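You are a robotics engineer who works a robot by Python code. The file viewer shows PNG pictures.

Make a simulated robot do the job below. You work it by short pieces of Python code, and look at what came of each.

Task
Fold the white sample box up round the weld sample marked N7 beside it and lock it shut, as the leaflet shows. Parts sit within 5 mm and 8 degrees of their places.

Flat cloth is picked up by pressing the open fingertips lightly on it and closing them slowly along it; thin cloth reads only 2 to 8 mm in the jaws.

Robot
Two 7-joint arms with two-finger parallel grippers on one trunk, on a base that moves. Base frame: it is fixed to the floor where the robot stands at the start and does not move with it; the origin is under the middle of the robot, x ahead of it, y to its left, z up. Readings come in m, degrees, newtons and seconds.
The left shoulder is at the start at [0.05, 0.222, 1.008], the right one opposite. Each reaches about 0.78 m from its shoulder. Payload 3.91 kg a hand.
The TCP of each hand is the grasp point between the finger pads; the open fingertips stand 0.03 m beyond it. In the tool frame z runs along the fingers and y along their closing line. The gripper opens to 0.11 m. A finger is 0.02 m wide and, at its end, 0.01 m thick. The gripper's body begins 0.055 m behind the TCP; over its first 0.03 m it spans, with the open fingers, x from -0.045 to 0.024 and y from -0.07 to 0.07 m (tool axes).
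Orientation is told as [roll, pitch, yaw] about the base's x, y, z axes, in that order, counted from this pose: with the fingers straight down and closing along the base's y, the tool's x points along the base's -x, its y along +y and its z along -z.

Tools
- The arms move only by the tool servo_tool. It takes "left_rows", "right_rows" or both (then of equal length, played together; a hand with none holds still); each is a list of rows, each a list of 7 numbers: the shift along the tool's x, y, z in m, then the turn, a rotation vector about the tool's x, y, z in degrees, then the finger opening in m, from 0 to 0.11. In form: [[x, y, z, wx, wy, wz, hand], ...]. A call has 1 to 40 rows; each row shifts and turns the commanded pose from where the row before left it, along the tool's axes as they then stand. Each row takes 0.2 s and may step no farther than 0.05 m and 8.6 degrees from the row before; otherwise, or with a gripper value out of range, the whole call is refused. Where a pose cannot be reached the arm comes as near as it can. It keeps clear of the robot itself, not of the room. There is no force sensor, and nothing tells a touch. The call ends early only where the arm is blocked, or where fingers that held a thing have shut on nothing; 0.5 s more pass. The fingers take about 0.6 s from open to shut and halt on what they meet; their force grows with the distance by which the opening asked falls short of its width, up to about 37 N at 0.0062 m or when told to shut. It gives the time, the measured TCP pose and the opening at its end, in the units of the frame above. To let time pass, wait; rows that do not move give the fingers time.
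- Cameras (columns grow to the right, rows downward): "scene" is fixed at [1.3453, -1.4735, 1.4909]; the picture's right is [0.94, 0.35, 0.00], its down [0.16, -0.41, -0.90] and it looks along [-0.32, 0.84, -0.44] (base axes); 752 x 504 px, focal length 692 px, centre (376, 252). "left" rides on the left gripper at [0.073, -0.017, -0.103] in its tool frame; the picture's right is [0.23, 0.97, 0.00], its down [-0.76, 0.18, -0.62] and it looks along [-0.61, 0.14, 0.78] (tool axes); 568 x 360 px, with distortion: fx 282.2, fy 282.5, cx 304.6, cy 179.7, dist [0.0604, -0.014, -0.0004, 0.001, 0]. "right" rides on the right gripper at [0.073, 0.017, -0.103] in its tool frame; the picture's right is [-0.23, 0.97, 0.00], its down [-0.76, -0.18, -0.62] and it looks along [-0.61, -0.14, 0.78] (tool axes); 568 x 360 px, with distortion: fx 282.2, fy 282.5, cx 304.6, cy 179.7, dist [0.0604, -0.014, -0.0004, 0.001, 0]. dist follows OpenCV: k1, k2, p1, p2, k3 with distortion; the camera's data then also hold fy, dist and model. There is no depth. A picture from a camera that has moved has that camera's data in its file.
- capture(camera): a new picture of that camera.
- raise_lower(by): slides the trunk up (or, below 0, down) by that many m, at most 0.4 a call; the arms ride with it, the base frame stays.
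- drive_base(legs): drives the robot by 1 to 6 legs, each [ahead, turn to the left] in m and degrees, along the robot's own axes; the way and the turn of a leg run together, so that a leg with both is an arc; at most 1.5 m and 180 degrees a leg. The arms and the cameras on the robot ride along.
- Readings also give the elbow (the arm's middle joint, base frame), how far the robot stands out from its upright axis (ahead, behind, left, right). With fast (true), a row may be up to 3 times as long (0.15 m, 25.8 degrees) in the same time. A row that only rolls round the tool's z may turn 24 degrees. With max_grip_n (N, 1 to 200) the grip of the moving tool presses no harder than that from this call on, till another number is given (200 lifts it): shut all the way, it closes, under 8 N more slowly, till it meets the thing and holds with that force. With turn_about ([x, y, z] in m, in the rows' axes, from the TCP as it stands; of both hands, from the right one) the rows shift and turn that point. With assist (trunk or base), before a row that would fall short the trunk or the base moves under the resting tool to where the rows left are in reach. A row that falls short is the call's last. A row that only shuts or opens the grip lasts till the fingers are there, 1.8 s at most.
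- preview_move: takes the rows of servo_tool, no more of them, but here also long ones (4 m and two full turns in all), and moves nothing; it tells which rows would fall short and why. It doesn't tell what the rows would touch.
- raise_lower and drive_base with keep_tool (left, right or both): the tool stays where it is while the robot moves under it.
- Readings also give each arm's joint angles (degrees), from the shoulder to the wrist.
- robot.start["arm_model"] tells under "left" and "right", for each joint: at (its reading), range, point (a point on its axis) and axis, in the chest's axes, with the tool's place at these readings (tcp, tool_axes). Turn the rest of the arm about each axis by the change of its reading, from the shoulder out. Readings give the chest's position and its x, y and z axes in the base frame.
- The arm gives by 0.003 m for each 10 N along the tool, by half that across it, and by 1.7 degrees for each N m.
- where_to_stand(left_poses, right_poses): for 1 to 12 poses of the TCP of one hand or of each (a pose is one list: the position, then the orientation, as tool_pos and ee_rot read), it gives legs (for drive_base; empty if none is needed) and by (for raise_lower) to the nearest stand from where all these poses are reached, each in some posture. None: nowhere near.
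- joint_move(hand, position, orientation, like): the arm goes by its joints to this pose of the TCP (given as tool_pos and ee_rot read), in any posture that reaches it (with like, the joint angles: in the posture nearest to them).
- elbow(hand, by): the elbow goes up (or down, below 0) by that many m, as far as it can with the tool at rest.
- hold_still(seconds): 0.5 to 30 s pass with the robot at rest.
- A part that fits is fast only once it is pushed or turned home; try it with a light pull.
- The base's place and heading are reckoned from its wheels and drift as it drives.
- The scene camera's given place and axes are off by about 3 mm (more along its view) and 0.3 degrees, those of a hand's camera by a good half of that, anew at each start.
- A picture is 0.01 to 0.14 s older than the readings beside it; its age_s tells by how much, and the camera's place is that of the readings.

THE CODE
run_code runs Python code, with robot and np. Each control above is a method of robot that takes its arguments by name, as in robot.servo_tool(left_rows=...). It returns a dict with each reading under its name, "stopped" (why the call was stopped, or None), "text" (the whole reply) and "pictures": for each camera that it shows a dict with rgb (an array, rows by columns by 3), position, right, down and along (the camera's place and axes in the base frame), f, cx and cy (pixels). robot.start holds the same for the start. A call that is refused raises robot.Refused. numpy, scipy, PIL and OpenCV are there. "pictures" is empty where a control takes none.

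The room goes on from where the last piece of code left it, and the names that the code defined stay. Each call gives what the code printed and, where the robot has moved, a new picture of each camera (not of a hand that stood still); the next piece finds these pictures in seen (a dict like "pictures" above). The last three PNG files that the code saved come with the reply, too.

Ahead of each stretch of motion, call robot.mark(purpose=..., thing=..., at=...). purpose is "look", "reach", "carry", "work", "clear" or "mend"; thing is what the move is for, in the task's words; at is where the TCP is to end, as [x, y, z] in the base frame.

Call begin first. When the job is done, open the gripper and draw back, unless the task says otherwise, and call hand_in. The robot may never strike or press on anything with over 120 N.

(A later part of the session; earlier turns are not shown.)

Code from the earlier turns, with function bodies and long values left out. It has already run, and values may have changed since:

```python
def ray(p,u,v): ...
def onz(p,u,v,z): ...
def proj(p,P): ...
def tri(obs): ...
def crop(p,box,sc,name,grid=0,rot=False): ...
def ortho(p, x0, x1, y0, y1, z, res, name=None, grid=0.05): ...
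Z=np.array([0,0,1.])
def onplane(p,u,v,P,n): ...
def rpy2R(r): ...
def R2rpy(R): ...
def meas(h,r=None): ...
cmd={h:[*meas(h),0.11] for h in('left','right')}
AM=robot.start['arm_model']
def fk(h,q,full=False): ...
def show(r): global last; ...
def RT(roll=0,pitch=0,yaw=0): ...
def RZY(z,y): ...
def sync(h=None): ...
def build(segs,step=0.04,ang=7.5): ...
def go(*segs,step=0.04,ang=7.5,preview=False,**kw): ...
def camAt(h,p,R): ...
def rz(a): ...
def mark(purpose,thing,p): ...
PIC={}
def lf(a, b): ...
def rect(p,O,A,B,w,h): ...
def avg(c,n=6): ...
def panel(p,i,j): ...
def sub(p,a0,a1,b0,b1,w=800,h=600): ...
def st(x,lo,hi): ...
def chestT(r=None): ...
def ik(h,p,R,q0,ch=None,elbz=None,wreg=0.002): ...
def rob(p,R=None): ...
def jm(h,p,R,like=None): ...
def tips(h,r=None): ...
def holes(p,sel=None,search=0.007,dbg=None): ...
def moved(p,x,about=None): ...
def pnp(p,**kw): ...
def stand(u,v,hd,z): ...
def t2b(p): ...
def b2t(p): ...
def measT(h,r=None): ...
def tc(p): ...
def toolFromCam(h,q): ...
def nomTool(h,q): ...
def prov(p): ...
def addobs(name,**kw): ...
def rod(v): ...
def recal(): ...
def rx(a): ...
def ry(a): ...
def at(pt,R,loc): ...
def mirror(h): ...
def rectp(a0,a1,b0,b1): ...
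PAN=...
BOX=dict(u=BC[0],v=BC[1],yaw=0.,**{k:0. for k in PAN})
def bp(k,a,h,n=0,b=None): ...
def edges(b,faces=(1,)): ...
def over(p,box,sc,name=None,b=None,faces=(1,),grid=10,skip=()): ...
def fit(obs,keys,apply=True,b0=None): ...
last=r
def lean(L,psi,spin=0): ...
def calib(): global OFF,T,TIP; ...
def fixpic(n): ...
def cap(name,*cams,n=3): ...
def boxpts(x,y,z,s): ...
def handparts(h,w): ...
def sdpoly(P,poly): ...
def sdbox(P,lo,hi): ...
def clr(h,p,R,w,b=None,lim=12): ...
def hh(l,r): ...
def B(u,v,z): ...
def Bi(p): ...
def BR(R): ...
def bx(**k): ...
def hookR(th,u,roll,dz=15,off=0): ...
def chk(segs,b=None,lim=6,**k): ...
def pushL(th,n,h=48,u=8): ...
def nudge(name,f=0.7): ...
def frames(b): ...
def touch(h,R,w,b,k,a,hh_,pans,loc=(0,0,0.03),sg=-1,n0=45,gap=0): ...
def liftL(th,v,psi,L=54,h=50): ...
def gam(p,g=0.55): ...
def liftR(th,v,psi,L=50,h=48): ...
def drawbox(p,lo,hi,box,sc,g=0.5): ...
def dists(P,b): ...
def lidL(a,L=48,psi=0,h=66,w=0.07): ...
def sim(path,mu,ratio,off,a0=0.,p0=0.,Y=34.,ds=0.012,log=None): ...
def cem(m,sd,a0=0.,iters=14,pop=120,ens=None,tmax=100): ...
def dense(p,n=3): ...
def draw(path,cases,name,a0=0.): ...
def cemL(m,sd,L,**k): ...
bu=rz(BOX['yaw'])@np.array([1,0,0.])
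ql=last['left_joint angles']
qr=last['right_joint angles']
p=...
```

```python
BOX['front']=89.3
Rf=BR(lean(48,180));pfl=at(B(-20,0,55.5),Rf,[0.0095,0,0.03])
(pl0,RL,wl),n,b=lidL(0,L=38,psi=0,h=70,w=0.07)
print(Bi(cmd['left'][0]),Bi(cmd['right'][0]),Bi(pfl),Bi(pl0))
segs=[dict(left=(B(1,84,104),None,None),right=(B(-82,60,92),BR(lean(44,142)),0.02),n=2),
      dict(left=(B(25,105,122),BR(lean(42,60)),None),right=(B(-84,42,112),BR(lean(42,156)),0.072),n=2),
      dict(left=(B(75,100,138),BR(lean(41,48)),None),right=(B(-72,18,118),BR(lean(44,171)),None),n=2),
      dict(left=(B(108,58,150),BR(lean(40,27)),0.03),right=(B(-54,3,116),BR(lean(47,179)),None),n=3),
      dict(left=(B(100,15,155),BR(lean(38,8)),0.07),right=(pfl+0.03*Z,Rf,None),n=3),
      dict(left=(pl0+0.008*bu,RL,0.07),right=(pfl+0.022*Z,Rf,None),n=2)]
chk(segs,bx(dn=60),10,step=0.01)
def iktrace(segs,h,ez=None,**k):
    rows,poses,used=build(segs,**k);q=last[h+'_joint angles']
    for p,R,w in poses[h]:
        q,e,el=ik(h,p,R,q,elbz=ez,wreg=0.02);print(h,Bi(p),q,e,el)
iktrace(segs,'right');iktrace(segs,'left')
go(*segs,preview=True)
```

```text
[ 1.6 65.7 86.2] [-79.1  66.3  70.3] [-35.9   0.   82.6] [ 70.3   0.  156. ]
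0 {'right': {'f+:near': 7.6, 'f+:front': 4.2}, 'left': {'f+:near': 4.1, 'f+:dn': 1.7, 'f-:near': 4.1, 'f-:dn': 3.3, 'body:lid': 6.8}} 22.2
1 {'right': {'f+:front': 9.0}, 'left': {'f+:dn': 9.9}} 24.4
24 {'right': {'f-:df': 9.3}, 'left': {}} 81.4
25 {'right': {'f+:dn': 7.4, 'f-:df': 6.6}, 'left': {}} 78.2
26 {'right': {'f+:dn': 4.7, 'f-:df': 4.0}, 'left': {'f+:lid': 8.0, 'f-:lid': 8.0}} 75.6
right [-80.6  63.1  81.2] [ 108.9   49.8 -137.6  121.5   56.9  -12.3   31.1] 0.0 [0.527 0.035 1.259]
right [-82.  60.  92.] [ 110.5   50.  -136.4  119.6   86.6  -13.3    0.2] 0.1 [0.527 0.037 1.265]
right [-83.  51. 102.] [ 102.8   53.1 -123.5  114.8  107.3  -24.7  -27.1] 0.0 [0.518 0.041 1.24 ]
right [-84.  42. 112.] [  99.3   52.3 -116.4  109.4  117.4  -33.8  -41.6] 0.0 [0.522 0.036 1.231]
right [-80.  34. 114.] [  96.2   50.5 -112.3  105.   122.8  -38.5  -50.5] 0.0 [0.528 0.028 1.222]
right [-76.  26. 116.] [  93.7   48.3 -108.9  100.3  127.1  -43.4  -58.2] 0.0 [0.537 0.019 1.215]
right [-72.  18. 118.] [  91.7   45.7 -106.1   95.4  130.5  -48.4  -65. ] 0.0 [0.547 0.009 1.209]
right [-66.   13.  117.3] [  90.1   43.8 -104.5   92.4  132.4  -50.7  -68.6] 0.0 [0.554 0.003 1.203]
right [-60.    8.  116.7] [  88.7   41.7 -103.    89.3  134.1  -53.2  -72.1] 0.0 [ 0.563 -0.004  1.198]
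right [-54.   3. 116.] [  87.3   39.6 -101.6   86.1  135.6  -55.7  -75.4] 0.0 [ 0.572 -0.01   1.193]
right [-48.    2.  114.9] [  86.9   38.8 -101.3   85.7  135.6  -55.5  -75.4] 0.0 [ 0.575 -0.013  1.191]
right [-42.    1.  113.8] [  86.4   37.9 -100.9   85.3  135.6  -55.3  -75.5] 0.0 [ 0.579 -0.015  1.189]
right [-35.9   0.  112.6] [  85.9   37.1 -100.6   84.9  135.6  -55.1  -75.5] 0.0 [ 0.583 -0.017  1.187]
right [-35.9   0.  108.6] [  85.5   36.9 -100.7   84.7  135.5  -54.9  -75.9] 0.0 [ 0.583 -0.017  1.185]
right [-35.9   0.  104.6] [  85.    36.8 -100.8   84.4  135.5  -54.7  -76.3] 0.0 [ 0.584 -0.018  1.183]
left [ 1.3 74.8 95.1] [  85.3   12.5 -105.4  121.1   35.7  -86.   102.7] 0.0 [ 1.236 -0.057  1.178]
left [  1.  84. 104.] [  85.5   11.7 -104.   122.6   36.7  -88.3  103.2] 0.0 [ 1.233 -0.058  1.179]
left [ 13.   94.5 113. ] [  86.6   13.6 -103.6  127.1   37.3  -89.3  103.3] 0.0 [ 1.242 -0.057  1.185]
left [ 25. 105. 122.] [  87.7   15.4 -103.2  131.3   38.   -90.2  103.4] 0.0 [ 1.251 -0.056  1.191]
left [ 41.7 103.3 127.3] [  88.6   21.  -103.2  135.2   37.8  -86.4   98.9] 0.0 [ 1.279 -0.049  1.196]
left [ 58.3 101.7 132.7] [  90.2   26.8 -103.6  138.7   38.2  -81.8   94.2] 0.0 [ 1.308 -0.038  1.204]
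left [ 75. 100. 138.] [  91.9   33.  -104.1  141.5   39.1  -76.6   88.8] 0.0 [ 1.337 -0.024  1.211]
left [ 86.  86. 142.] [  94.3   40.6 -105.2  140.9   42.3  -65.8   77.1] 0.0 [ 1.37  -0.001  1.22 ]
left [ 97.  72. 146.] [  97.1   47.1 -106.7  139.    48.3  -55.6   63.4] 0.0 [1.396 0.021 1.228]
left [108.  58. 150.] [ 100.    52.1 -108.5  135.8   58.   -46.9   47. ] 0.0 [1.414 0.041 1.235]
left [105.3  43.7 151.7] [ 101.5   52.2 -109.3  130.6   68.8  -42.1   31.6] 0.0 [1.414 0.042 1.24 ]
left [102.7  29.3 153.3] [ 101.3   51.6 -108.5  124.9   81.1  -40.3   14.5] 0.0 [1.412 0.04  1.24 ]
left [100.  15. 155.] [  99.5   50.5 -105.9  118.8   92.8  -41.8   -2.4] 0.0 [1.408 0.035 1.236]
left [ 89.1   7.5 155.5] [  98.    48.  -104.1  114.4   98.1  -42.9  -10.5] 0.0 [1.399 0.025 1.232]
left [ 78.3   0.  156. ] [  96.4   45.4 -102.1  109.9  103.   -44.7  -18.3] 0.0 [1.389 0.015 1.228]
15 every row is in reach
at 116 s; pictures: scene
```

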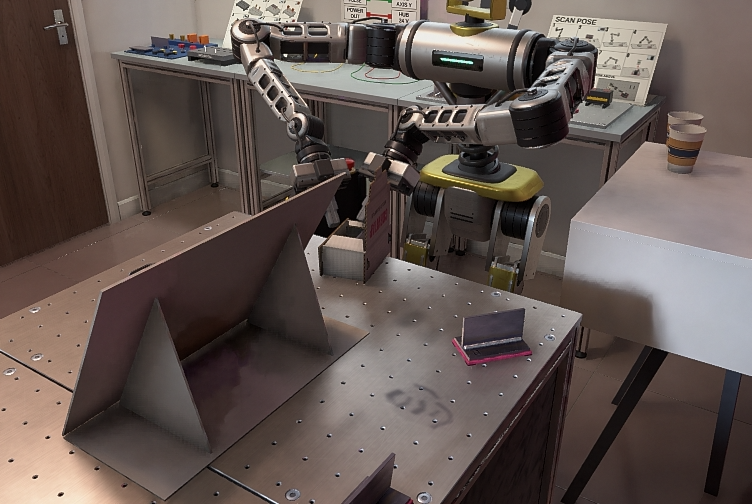

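```python
segs=[dict(left=(B(0,84,104),None,None),right=(B(-82,59,92),BR(lean(40,143)),0.02),n=2),
      dict(left=(B(25,103,122),BR(lean(42,60)),None),right=(B(-82,42,112),BR(lean(39,157)),0.072),n=2),
      dict(left=(B(73,96,138),BR(lean(40,47)),None),right=(B(-72,18,119),BR(lean(43,171)),None),n=2),
      dict(left=(B(106,55,150),BR(lean(39,26)),0.03),right=(B(-54,3,118),BR(lean(47,179)),None),n=3),
      dict(left=(B(100,15,155),BR(lean(38,8)),0.07),right=(pfl+0.032*Z,Rf,None),n=3),
      dict(left=(pl0+0.008*bu,RL,0.07),right=(pfl+0.026*Z,Rf,None),n=2)]
chk(segs,bx(dn=60),10,step=0.01)
mark('reach','sample box dust flaps and lid',pfl+0.026*Z)
go(*segs,max_grip_n=200)
cap('O','left','right','scene')
over(PIC['Os'],(290,140,470,310),5,'/tmp/a.png',grid=20)
over(gam(PIC['Ol'],0.8),(100,0,500,240),3,'/tmp/b.png',grid=20,faces=(-1,))
over(gam(PIC['Or'],0.8),(100,0,500,240),3,'/tmp/c.png',grid=20,faces=(-1,))
```

```text
0 {'right': {'f+:near': 7.5, 'f+:front': 3.9}, 'left': {'f+:near': 4.1, 'f+:dn': 1.7, 'f-:near': 4.1, 'f-:dn': 3.3, 'body:lid': 6.7}} 21.1
1 {'right': {'f+:front': 8.8}, 'left': {'f+:dn': 9.9}} 22.4
25 {'right': {'f-:df': 10.0}, 'left': {}} 76.4
26 {'right': {'f+:dn': 8.7, 'f-:df': 8.0}, 'left': {'f+:lid': 8.0, 'f-:lid': 8.0}} 73.2
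t 119.0 stopped None
left T [ 1.0276 -0.1579  1.0368] rpy [-0.2, -38.0, -178.4] w 0.07 q [101.7, 44.3, -108.6, 109.8, 107.2, -40.9, -20.2] elb [1.3868 0.0154 1.2467]
right T [ 0.9163 -0.1845  0.9895] rpy [-0.3, -48.2, 1.7] w 0.0726 q [88.6, 36.5, -105.3, 84.4, 139.9, -53.3, -78.7] elb [ 0.5881 -0.019   1.1958]
chest [0.9663 0.2837 1.2073] [1.0303, 0.0681, -101.6]
right err mm [-1.2 -0.5  0.8] deg [-0.2 -0.2  0. ]
left err mm [-1.  -0.5  0.8] deg [0.1 0.1 0. ]
at 119 s; pictures: scene, right, left, a.png, b.png, c.png
```

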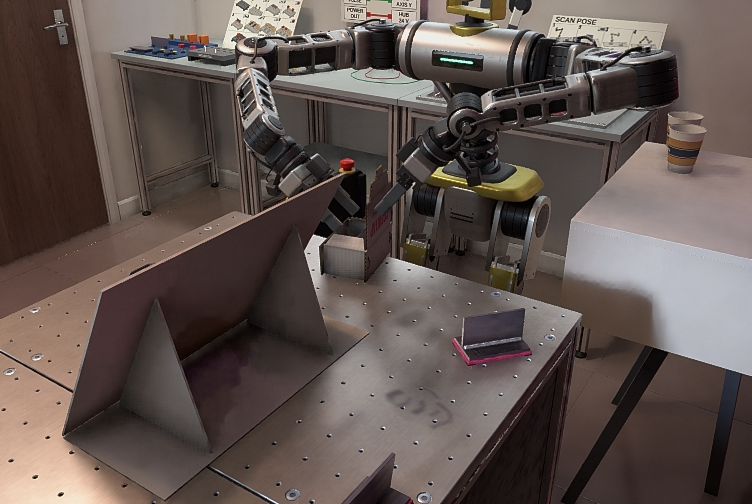

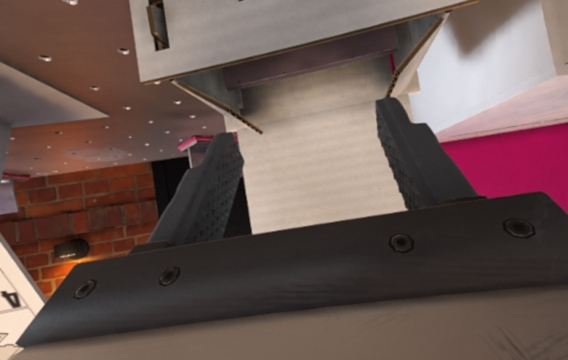

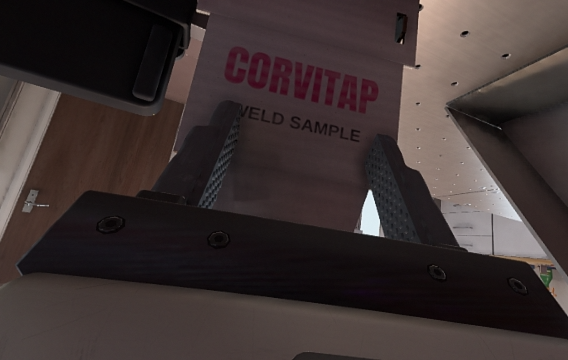

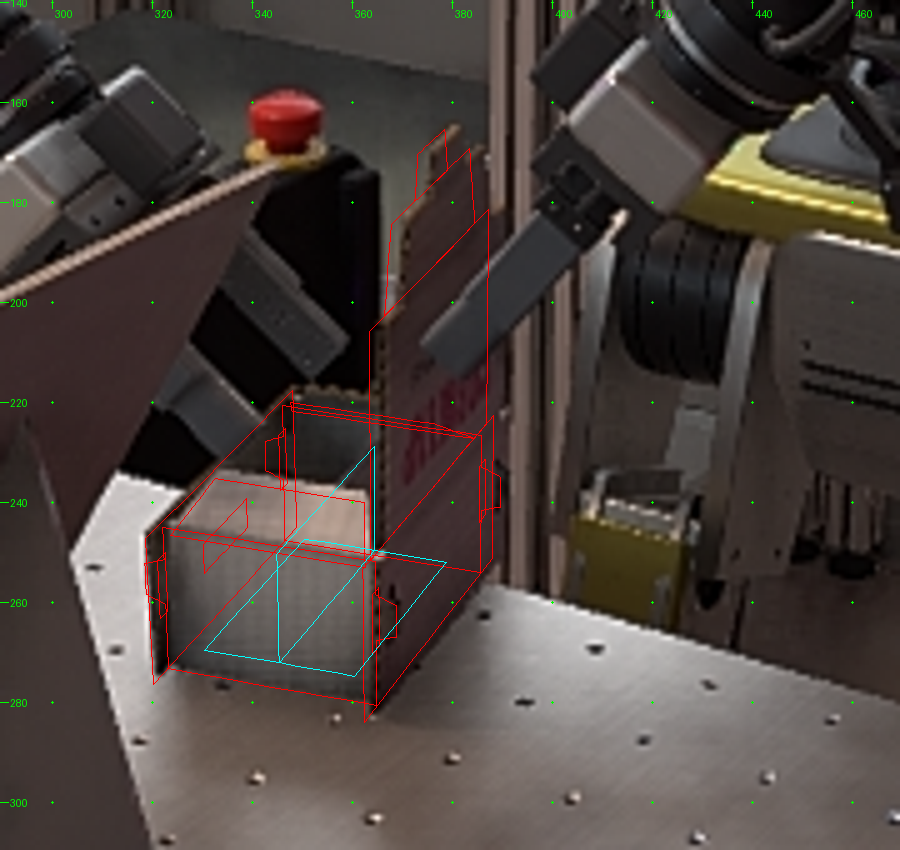

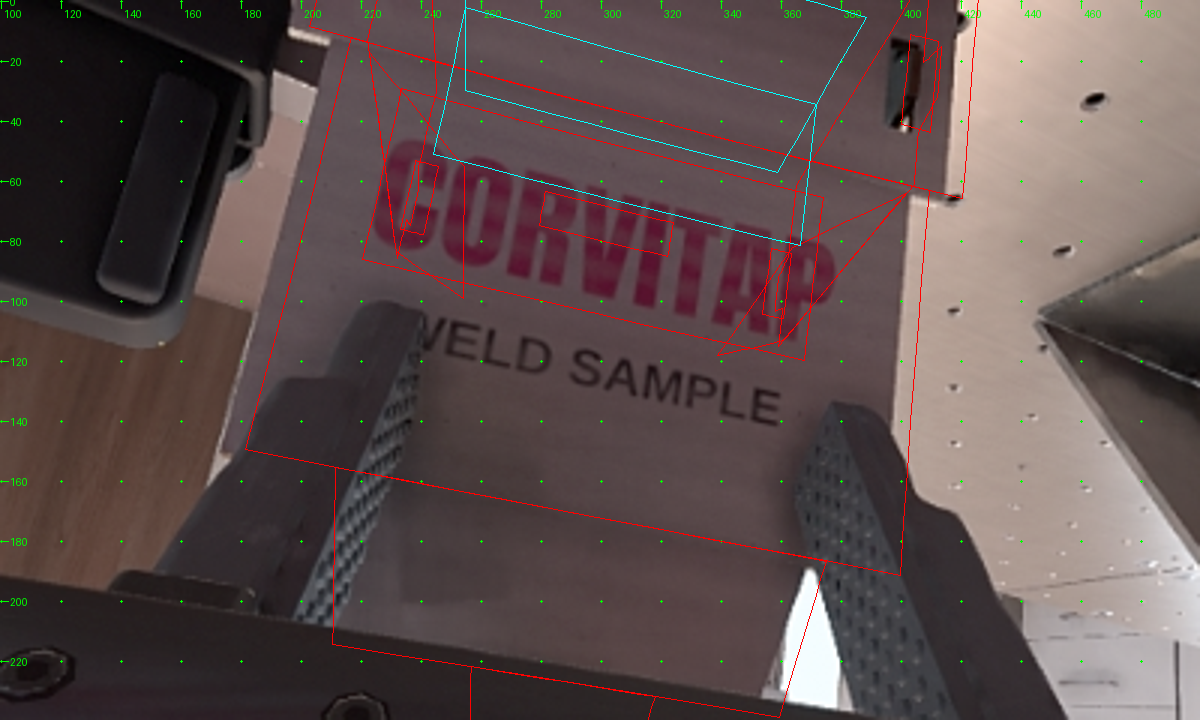

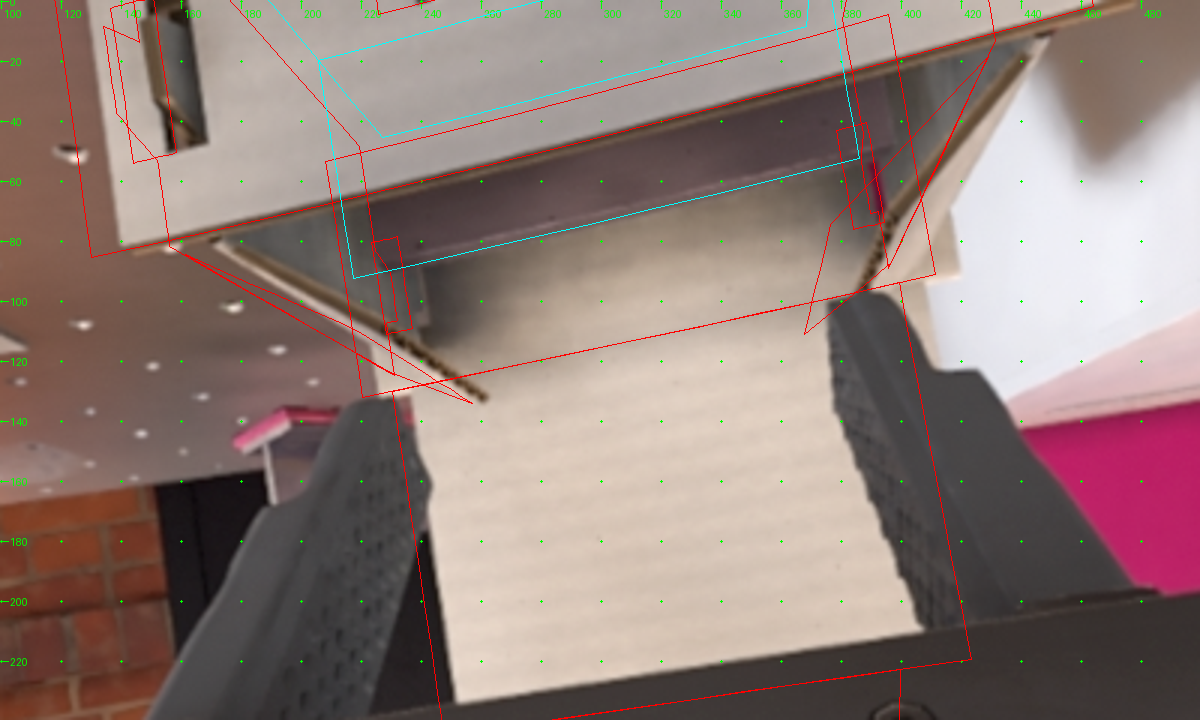

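```python
r_,l_=PIC['Or'],PIC['Ol']
for k,a,h,n in [('front',71,60,-1.3),('front',-71,60,-1.3),('back',71,62,1.3),('back',-71,62,1.3),('lid',63,88,-1.3),('lid',-63,88,-1.3)]:
    print(k,a,proj(r_,bp(k,a,h,n)).round(1),proj(l_,bp(k,a,h,n)).round(1))
crop(gam(r_,0.8),(110,0,290,150),6,'/tmp/a.png',grid=10);crop(gam(r_,0.8),(350,0,520,130),6,'/tmp/b.png',grid=10)
crop(gam(l_,0.6),(150,0,440,230),4,'/tmp/c.png',grid=10)
```

```text
front 71 [[463.9   1.7]] [[220.5  86. ]]
front -71 [[130.1  85.5]] [[367.6 119.5]]
back 71 [[218.9 131.2]] [[418.2  68.1]]
back -71 [[412.1  89.8]] [[203.5  11.7]]
lid 63 [[247.6 245. ]] [[399.5 191.2]]
lid -63 [[423.4 219.4]] [[181.4 149.4]]
at 119 s; pictures: a.png, b.png, c.png
```

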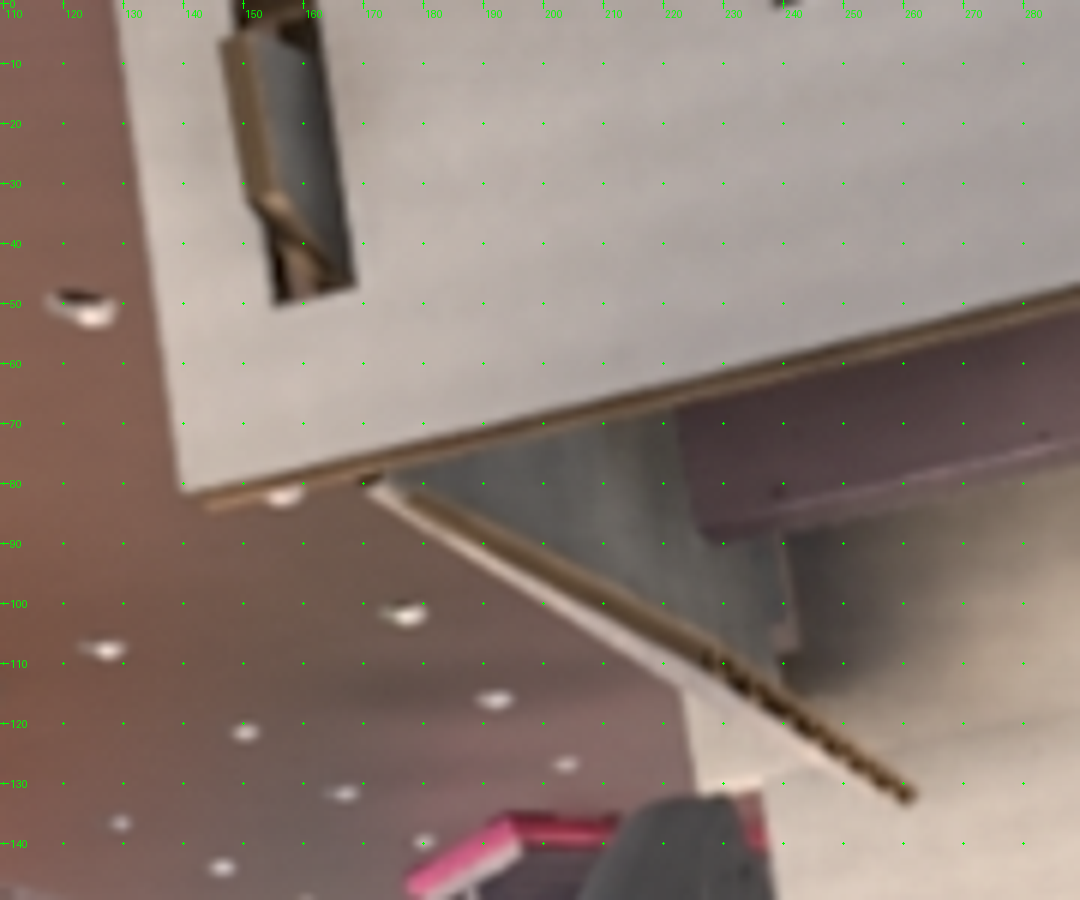

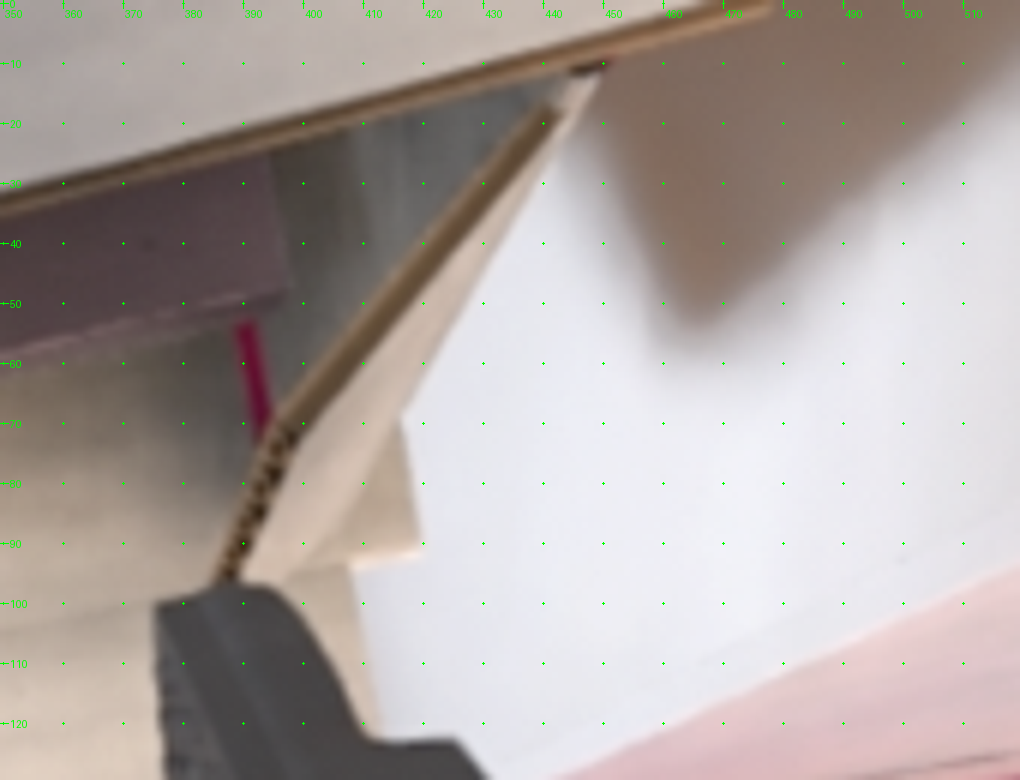

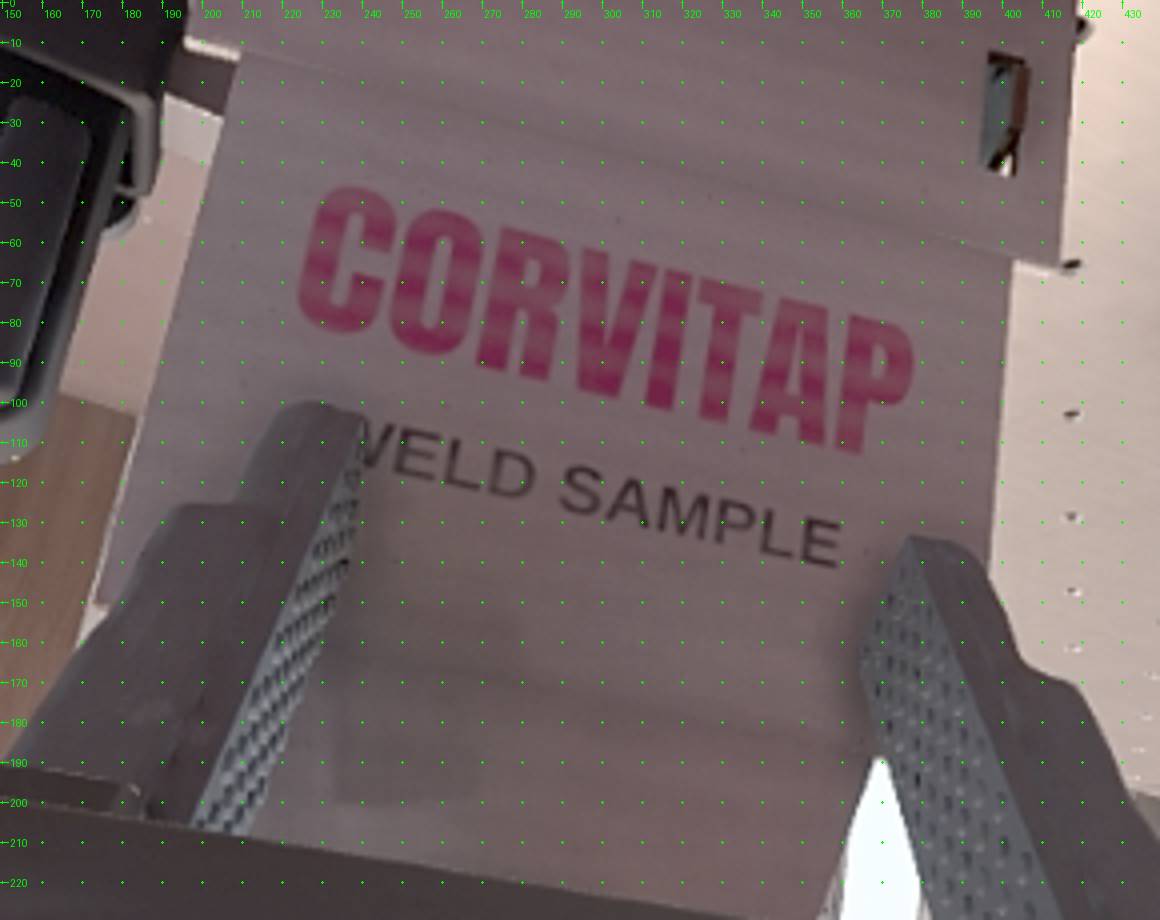

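```python
obs=[(r_,'front',-71,60,-1.3,139.5,81.8),(r_,'front',71,60,1.3,478,1),(r_,'back',71,62,1.3,226,131),(r_,'back',-71,62,1.3,419.8,91),
(r_,'front',-62.2,47.3,-1.3,155,51),(r_,'front',-55.2,47.3,-1.3,169,47.3),
(l_,'back',71,62,-1.3,414.3,66),(l_,'back',-71,62,-1.3,195.5,7.5),(l_,'lid',-63,88,-1.3,173,150)]
fit(obs,['u','v','yaw','front','back','lid'])
for k in('dn','df'):
    for a in (29.4,-29.4): print(k,a,proj(r_,bp(k,a,26.6,0)).round(1))
over(gam(r_,0.8),(100,0,500,240),3,'/tmp/c.png',grid=20,faces=(-1,))
over(PIC['Os'],(290,140,470,310),5,'/tmp/a.png',grid=20,faces=(-1,))
```

```text
{'u': 0.9527, 'v': -0.1703, 'yaw': 13.2, 'front': 87.2, 'back': 91.6, 'lid': 0.9} res [-0.1  0.1 -1.1  0.5 -1.2 -1.4  0.1 -3.  -0.7 -0.5 -0.2 -0.3 -1.4 -1.4
 -1.6 -1.8  0.4 -0.4]
dn 29.4 [[373.7 108.8]]
dn -29.4 [[386.1  71.1]]
df 29.4 [[231.2 105.9]]
df -29.4 [[265.3 131.3]]
at 119 s; pictures: c.png, a.png
```

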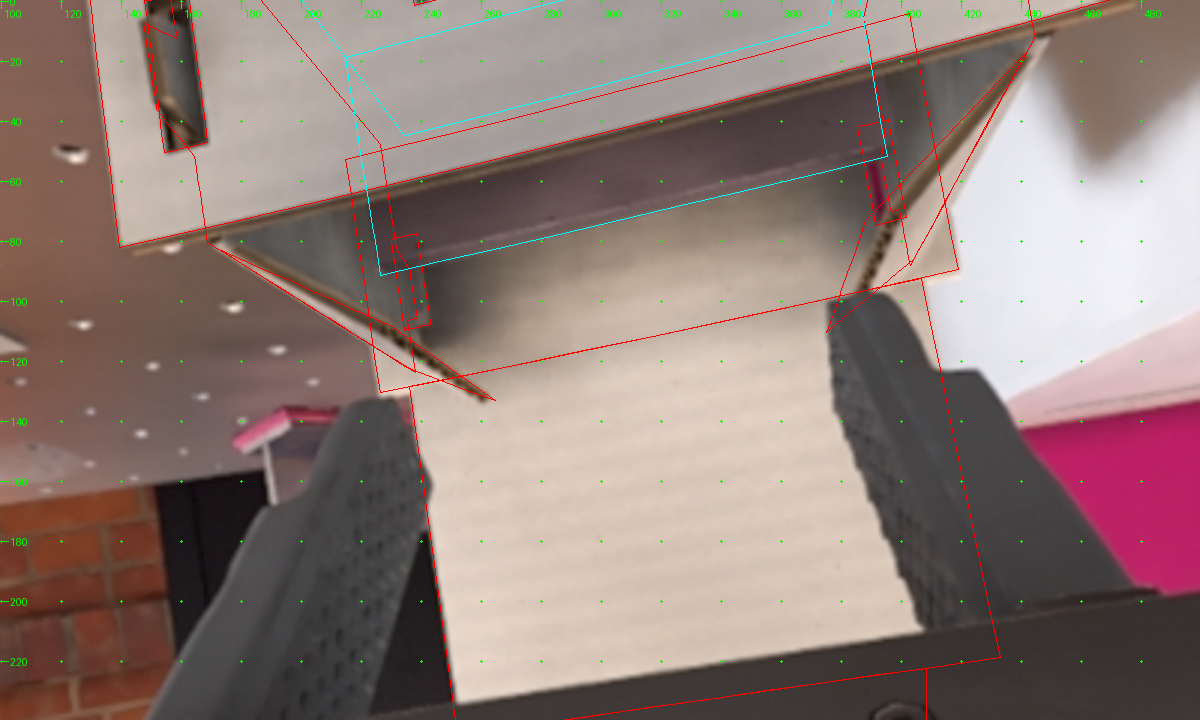

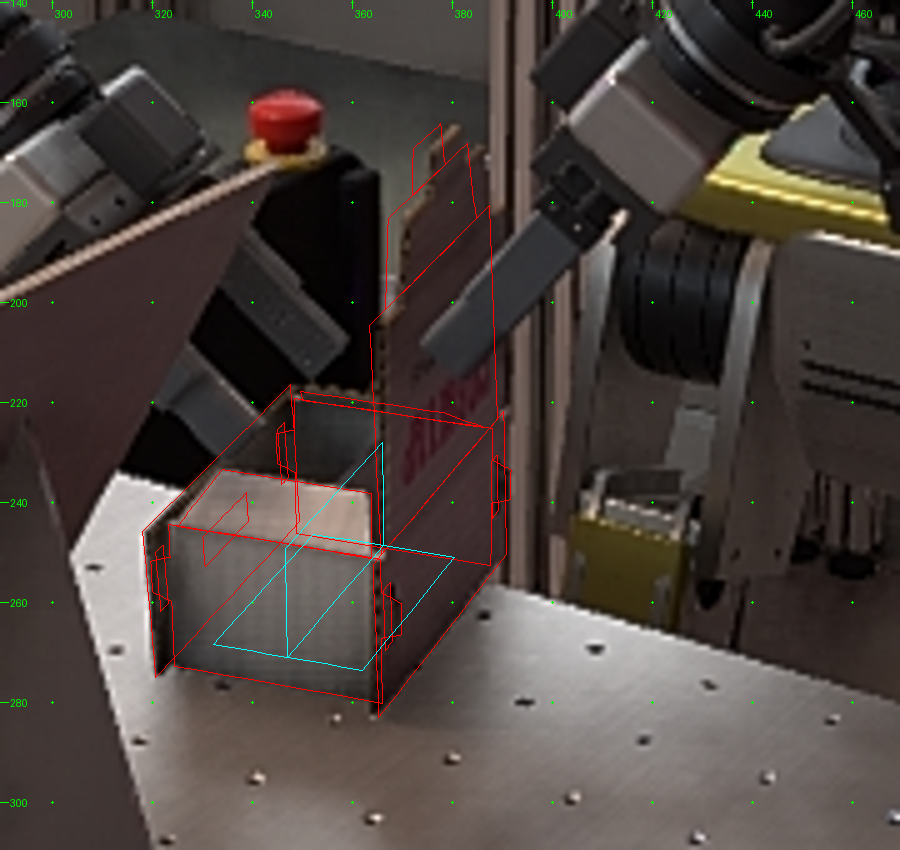

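```python
BOX.update(front=88.3,back=89.8,lid=0,dn=53,df=55)
fit(obs,['u','v','yaw'])
bu=rz(BOX['yaw'])@np.array([1,0,0.]);bv=rz(BOX['yaw'])@np.array([0,1,0.])
Rf=BR(lean(48,180));pfl=at(B(-20,1,55.0),Rf,[0.0095,0,0.03])
LL=lambda a:lidL(a,L=38,psi=0,h=70,w=0.07)[0]
segs=[dict(right=(pfl+0.02*Z,Rf,None),left=(LL(0)[0]+0.005*bu,LL(0)[1],None),n=1),
      dict(right=(pfl,Rf,None),left=LL(0),n=4)]+[dict(left=LL(a),n=1) for a in (7,15,23,31,37)]
for a in (31,37,40): print(a,clr('right',pfl,Rf,0.072,bx(lid=a,dn=104,df=104),15),hh(LL(a),(pfl,Rf,0.072)))
mark('work','sample box dust flaps',pfl)
go(*segs[:2])
cap('P','right')
over(gam(PIC['Pr'],0.8),(100,0,500,240),3,'/tmp/c.png',grid=20,faces=(-1,),b=bx(dn=104,df=104))
```

```text
{'u': 0.9514, 'v': -0.1707, 'yaw': 13.3} res [-0.8  0.1 -1.1  0.1 -1.  -1.1 -0.3 -2.6 -1.7 -0.9 -1.1 -0.7 -0.7 -2.
 -1.6 -2.5 -1.8 -3. ]
31 {'f+:near': 11.1, 'f+:dn': -0.8, 'f+:front': 11.7, 'f-:far': 13.1, 'f-:df': -0.4, 'f-:front': 11.7} 52.9
37 {'f+:near': 11.1, 'f+:dn': -0.8, 'f+:front': 11.7, 'f-:far': 13.1, 'f-:df': -0.4, 'f-:front': 11.7} 45.0
40 {'f+:near': 11.1, 'f+:dn': -0.8, 'f+:front': 11.7, 'f-:far': 13.1, 'f-:df': -0.4, 'f-:front': 11.7, 'body:tongue': 10.8} 41.0
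t 120.5 stopped None
left T [ 1.0205 -0.1544  1.0365] rpy [0.0, -38.1, -178.9] w 0.07 q [101.7, 43.0, -108.5, 110.0, 106.3, -40.5, -18.5] elb [1.3817 0.0105 1.2478]
right T [ 0.9167 -0.1798  0.9684] rpy [-0.4, -48.5, 1.6] w 0.0677 q [85.3, 36.8, -105.0, 84.7, 138.6, -51.2, -80.0] elb [ 0.582  -0.019   1.1811]
chest [0.9664 0.2862 1.2075] [1.0303, 0.0681, -101.6]
right err mm [ 0.5 -1.9  6.2] deg [-0.2 -0.5  0.1]
left err mm [0.2 0.  0.5] deg [-0.1  0.1 -0.1]
at 121 s; pictures: scene, right, left, c.png
```

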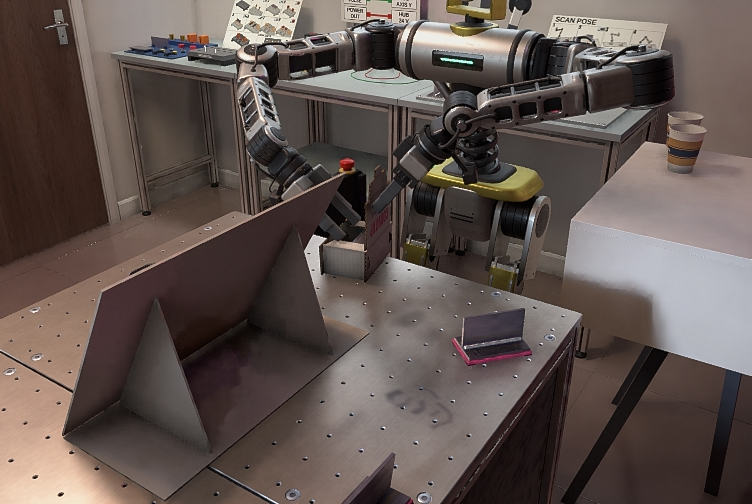

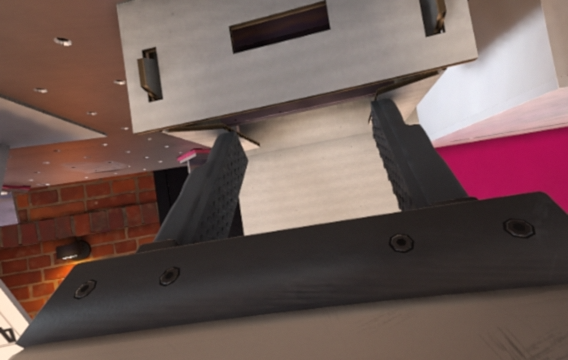

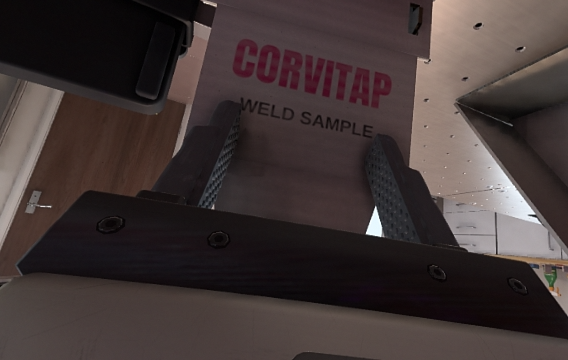

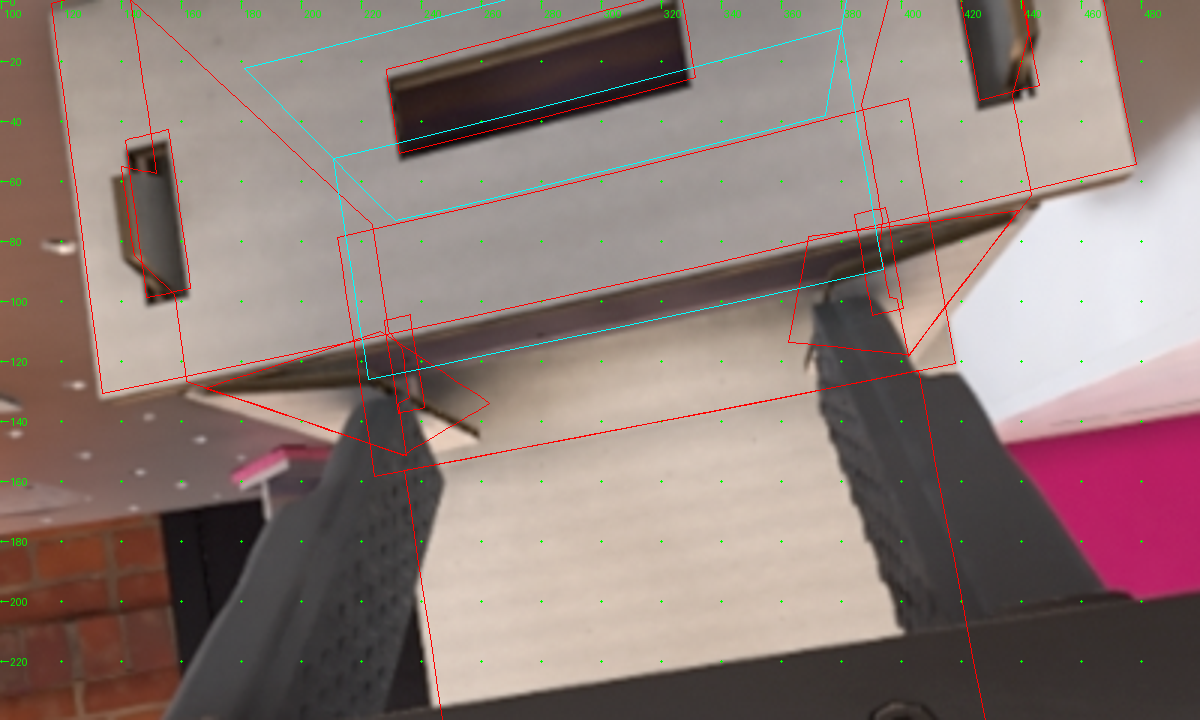

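```python
go(dict(right=(pfl-0.0055*Z,Rf,None),n=2))
mark('work','sample box lid',LL(37)[0])
go(*[dict(left=LL(a),n=1) for a in (6,14,22,30,37)])
cap('Q','left','right','scene')
BOX.update(dn=100,df=100,lid=37)
over(PIC['Qs'],(290,140,470,310),5,'/tmp/a.png',grid=20,faces=(-1,))
over(gam(PIC['Ql'],0.8),(100,0,500,240),3,'/tmp/b.png',grid=20,faces=(-1,))
over(gam(PIC['Qr'],0.8),(100,0,500,240),3,'/tmp/c.png',grid=20,faces=(-1,))
```

```text
t 121.4 stopped None
left T [ 1.0206 -0.1546  1.0365] rpy [-0.1, -38.1, -178.9] w 0.07 q [101.8, 43.0, -108.5, 110.0, 106.3, -40.5, -18.5] elb [1.3805 0.01   1.25  ]
right T [ 0.9171 -0.1786  0.9624] rpy [-0.5, -48.5, 1.5] w 0.0712 q [84.7, 36.7, -104.8, 84.3, 138.5, -51.0, -80.4] elb [ 0.5843 -0.0156  1.1792]
chest [0.9666 0.2859 1.2075] [1.0303, 0.0681, -101.6]
right err mm [ 0.9 -0.7  5.7] deg [-0.2 -0.5 -0.1]
t 122.9 stopped None
left T [ 0.9737 -0.1651  1.0259] rpy [0.1, -38.1, -178.9] w 0.07 q [99.5, 33.9, -108.2, 104.7, 102.8, -38.2, -13.1] elb [ 1.3435 -0.0154  1.2464]
right T [ 0.9171 -0.1786  0.9624] rpy [-0.5, -48.5, 1.4] w 0.0712 q [84.7, 36.6, -104.8, 84.3, 138.4, -51.0, -80.4] elb [ 0.5843 -0.0156  1.1792]
chest [0.9665 0.286  1.2075] [1.0303, 0.0681, -101.6]
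left err mm [-0.3  0.3  1.8] deg [-0.1  0.1 -0.1]
at 123 s; pictures: scene, right, left, a.png, b.png, c.png
```

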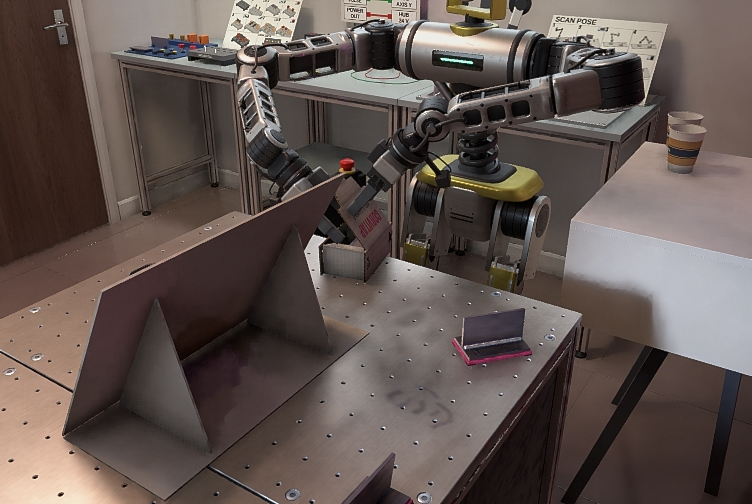

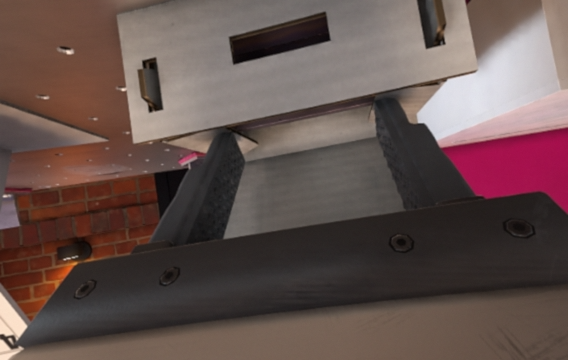

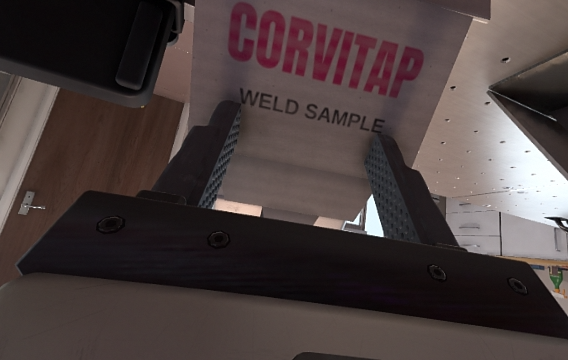

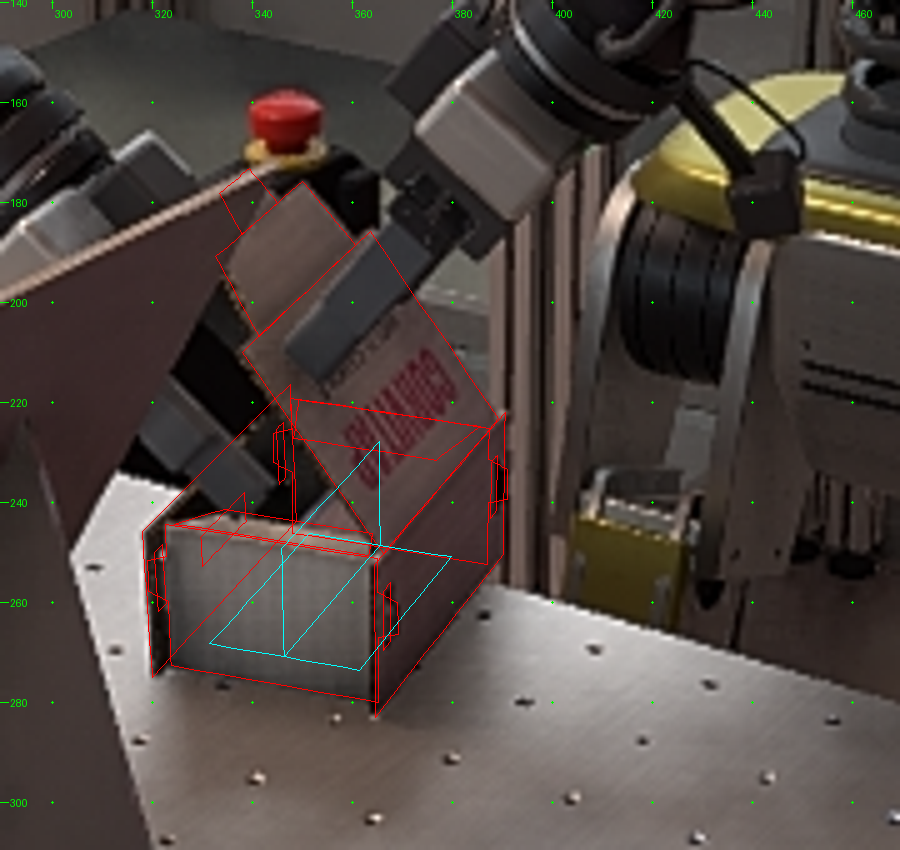

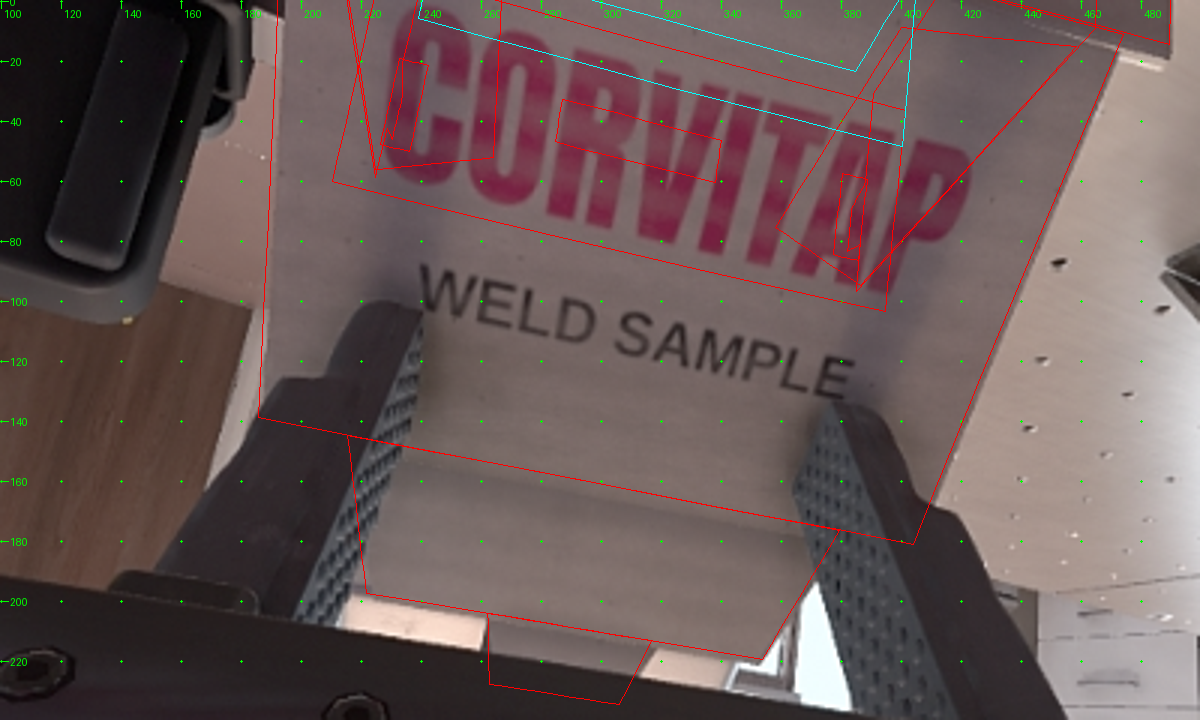

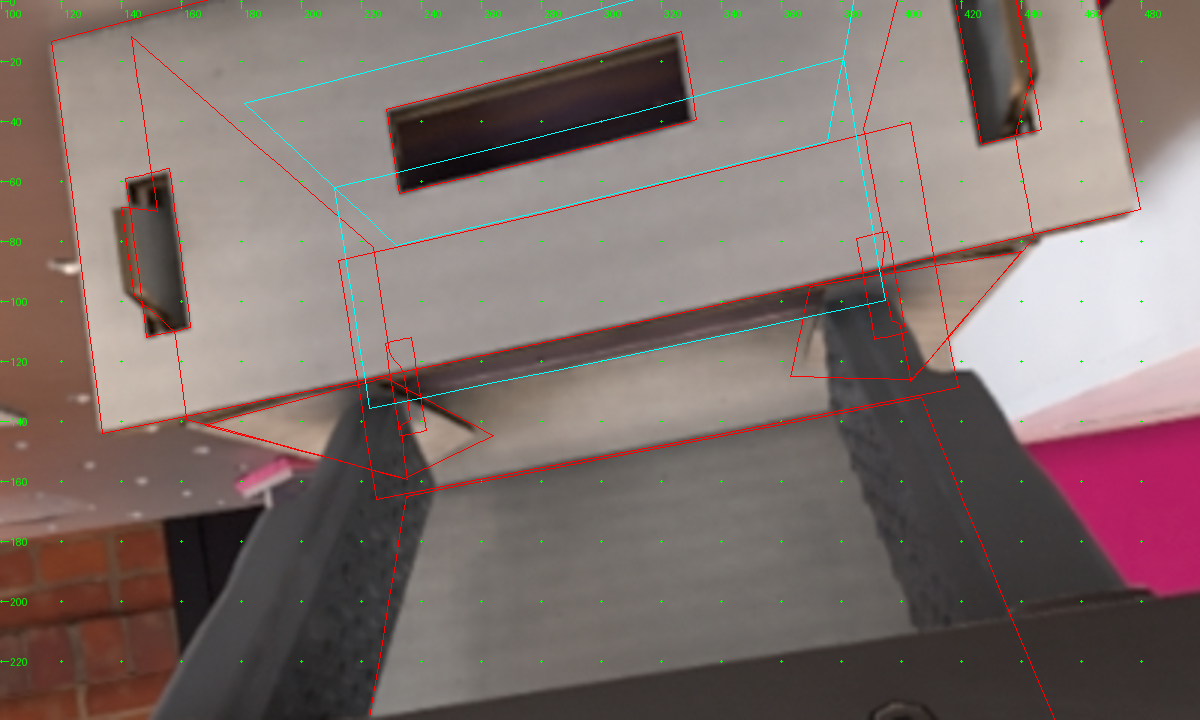

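```python
def RT(u,z,L,v=0,loc=(0.0095,0,0.03),w=None):
    R=BR(lean(L,180));return (at(B(u,v,z),R,loc),R,w)
plan=[((-23,62,48),37,0.072),((-31,76,48),39,0.072),((-50,84,47),45,0.072),((-76,88,44),52,0.05),((-100,90,39),59,0.02),((-106,90,34),66,0.0),((-106,90,30),73,0),((-104,90,27),80,0),((-100,90,25),86,0),((-98,88,24),90,0)]
for (u,z,L),a,w in plan:
    r=RT(u,z,L,w=w);print((u,z,L),a,clr('right',*r,bx(lid=a,dn=max(64,a),df=max(64,a)),14),hh(LL(a),r),Bi(LL(a)[0]))
```

```text
(-23, 62, 48) 37 {'f+:near': 13.2, 'f+:dn': -1.2, 'f-:far': 13.2, 'f-:df': -1.2} 41.8 [ 23.2   0.  144.1]
(-31, 76, 48) 39 {'f+:dn': 5.1, 'f-:df': 5.1} 34.6 [ 20.9   0.  142.5]
(-50, 84, 47) 45 {} 33.5 [ 14.6  -0.  137.2]
(-76, 88, 44) 52 {} 45.9 [  8.1  -0.  130.1]
(-100, 90, 39) 59 {} 65.6 [  3.7   0.  124.2]
(-106, 90, 34) 66 {} 70.1 [  0.    0.  117.8]
(-106, 90, 30) 73 {'f+:tongue': 3.7, 'f-:tongue': 3.7} 67.0 [ -3.  -0. 111.]
(-104, 90, 27) 80 {'f+:tongue': 8.7, 'f-:tongue': 8.7} 63.6 [ -5.3   0.  104. ]
(-100, 90, 25) 86 {} 60.2 [-6.7  0.  97.7]
(-98, 88, 24) 90 {} 58.6 [-7.3  0.  93.4]
at 123 s; pictures: none, as the robot has not moved
```

```python
plan=[((-21,57,48),37,0.072),((-24,65,48),37,0.072),((-32,76,48),39,0.072),((-52,83,47),44,0.072),((-80,87,44),51,0.05),((-106,88,39),58,0.02),((-120,88,34),65,0.0),((-123,88,30),72,0),((-123,88,27),79,0),((-120,88,25),85,0),((-116,86,24),90,0)]
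segs=[]
for (u,z,L),a,w in plan:
    r=RT(u,z,L,w=w);l=LL(a);l=(l[0]-Z*0.0035*np.clip((a-50)/40,0,1),l[1],l[2])
    print((u,z,L),a,clr('right',*r,bx(lid=a,dn=max(64,a),df=max(64,a)),14),clr('right',*r,bx(lid=a-4,dn=max(64,a),df=max(64,a)),14))
    segs.append(dict(left=l,right=r))
mark('work','sample box lid',segs[-1]['left'][0])
go(*segs)
cap('R','left','right','scene')
BOX.update(dn=90,df=90,lid=90)
over(PIC['Rs'],(270,140,450,310),5,'/tmp/a.png',grid=20,faces=(-1,))
over(gam(PIC['Rl'],0.8),(100,0,568,240),2.5,'/tmp/b.png',grid=20,faces=(-1,))
over(gam(PIC['Rr'],0.8),(100,0,500,240),3,'/tmp/c.png',grid=20,faces=(-1,))
```

```text
(-21, 57, 48) 37 {'f+:near': 12.1, 'f+:dn': -1.3, 'f+:front': 12.6, 'f-:far': 12.1, 'f-:df': -1.3, 'f-:front': 12.6} {'f+:near': 12.1, 'f+:dn': -1.3, 'f+:front': 12.6, 'f-:far': 12.1, 'f-:df': -1.3, 'f-:front': 12.6}
(-24, 65, 48) 37 {'f+:dn': -1.2, 'f-:df': -1.2} {'f+:dn': -1.2, 'f-:df': -1.2}
(-32, 76, 48) 39 {'f+:dn': 5.5, 'f-:df': 5.5} {'f+:dn': 5.5, 'f-:df': 5.5}
(-52, 83, 47) 44 {} {}
(-80, 87, 44) 51 {} {}
(-106, 88, 39) 58 {} {}
(-120, 88, 34) 65 {} {}
(-123, 88, 30) 72 {} {}
(-123, 88, 27) 79 {} {}
(-120, 88, 25) 85 {} {}
(-116, 86, 24) 90 {} {}
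t 126.0 stopped None
left T [ 0.9444 -0.1729  0.9727] rpy [0.0, -38.2, -178.9] w 0.07 q [93.5, 26.6, -111.3, 98.3, 97.7, -32.2, -11.2] elb [ 1.3053 -0.0333  1.2186]
right T [ 0.8354 -0.1985  0.9974] rpy [-0.1, -23.8, 1.4] w 0.0 q [101.8, 38.4, -115.2, 87.3, 123.4, -61.4, -66.8] elb [ 0.5769 -0.0092  1.2528]
chest [0.9664 0.2856 1.2104] [1.0303, 0.0681, -101.6]
right err mm [ 0.3 -0.4  0.1] deg [-0.2  0.2  0.1]
left err mm [ 0.2 -0.5  2.9] deg [-0.1  0.2 -0.1]
at 126 s; pictures: scene, right, left, a.png, b.png, c.png
```

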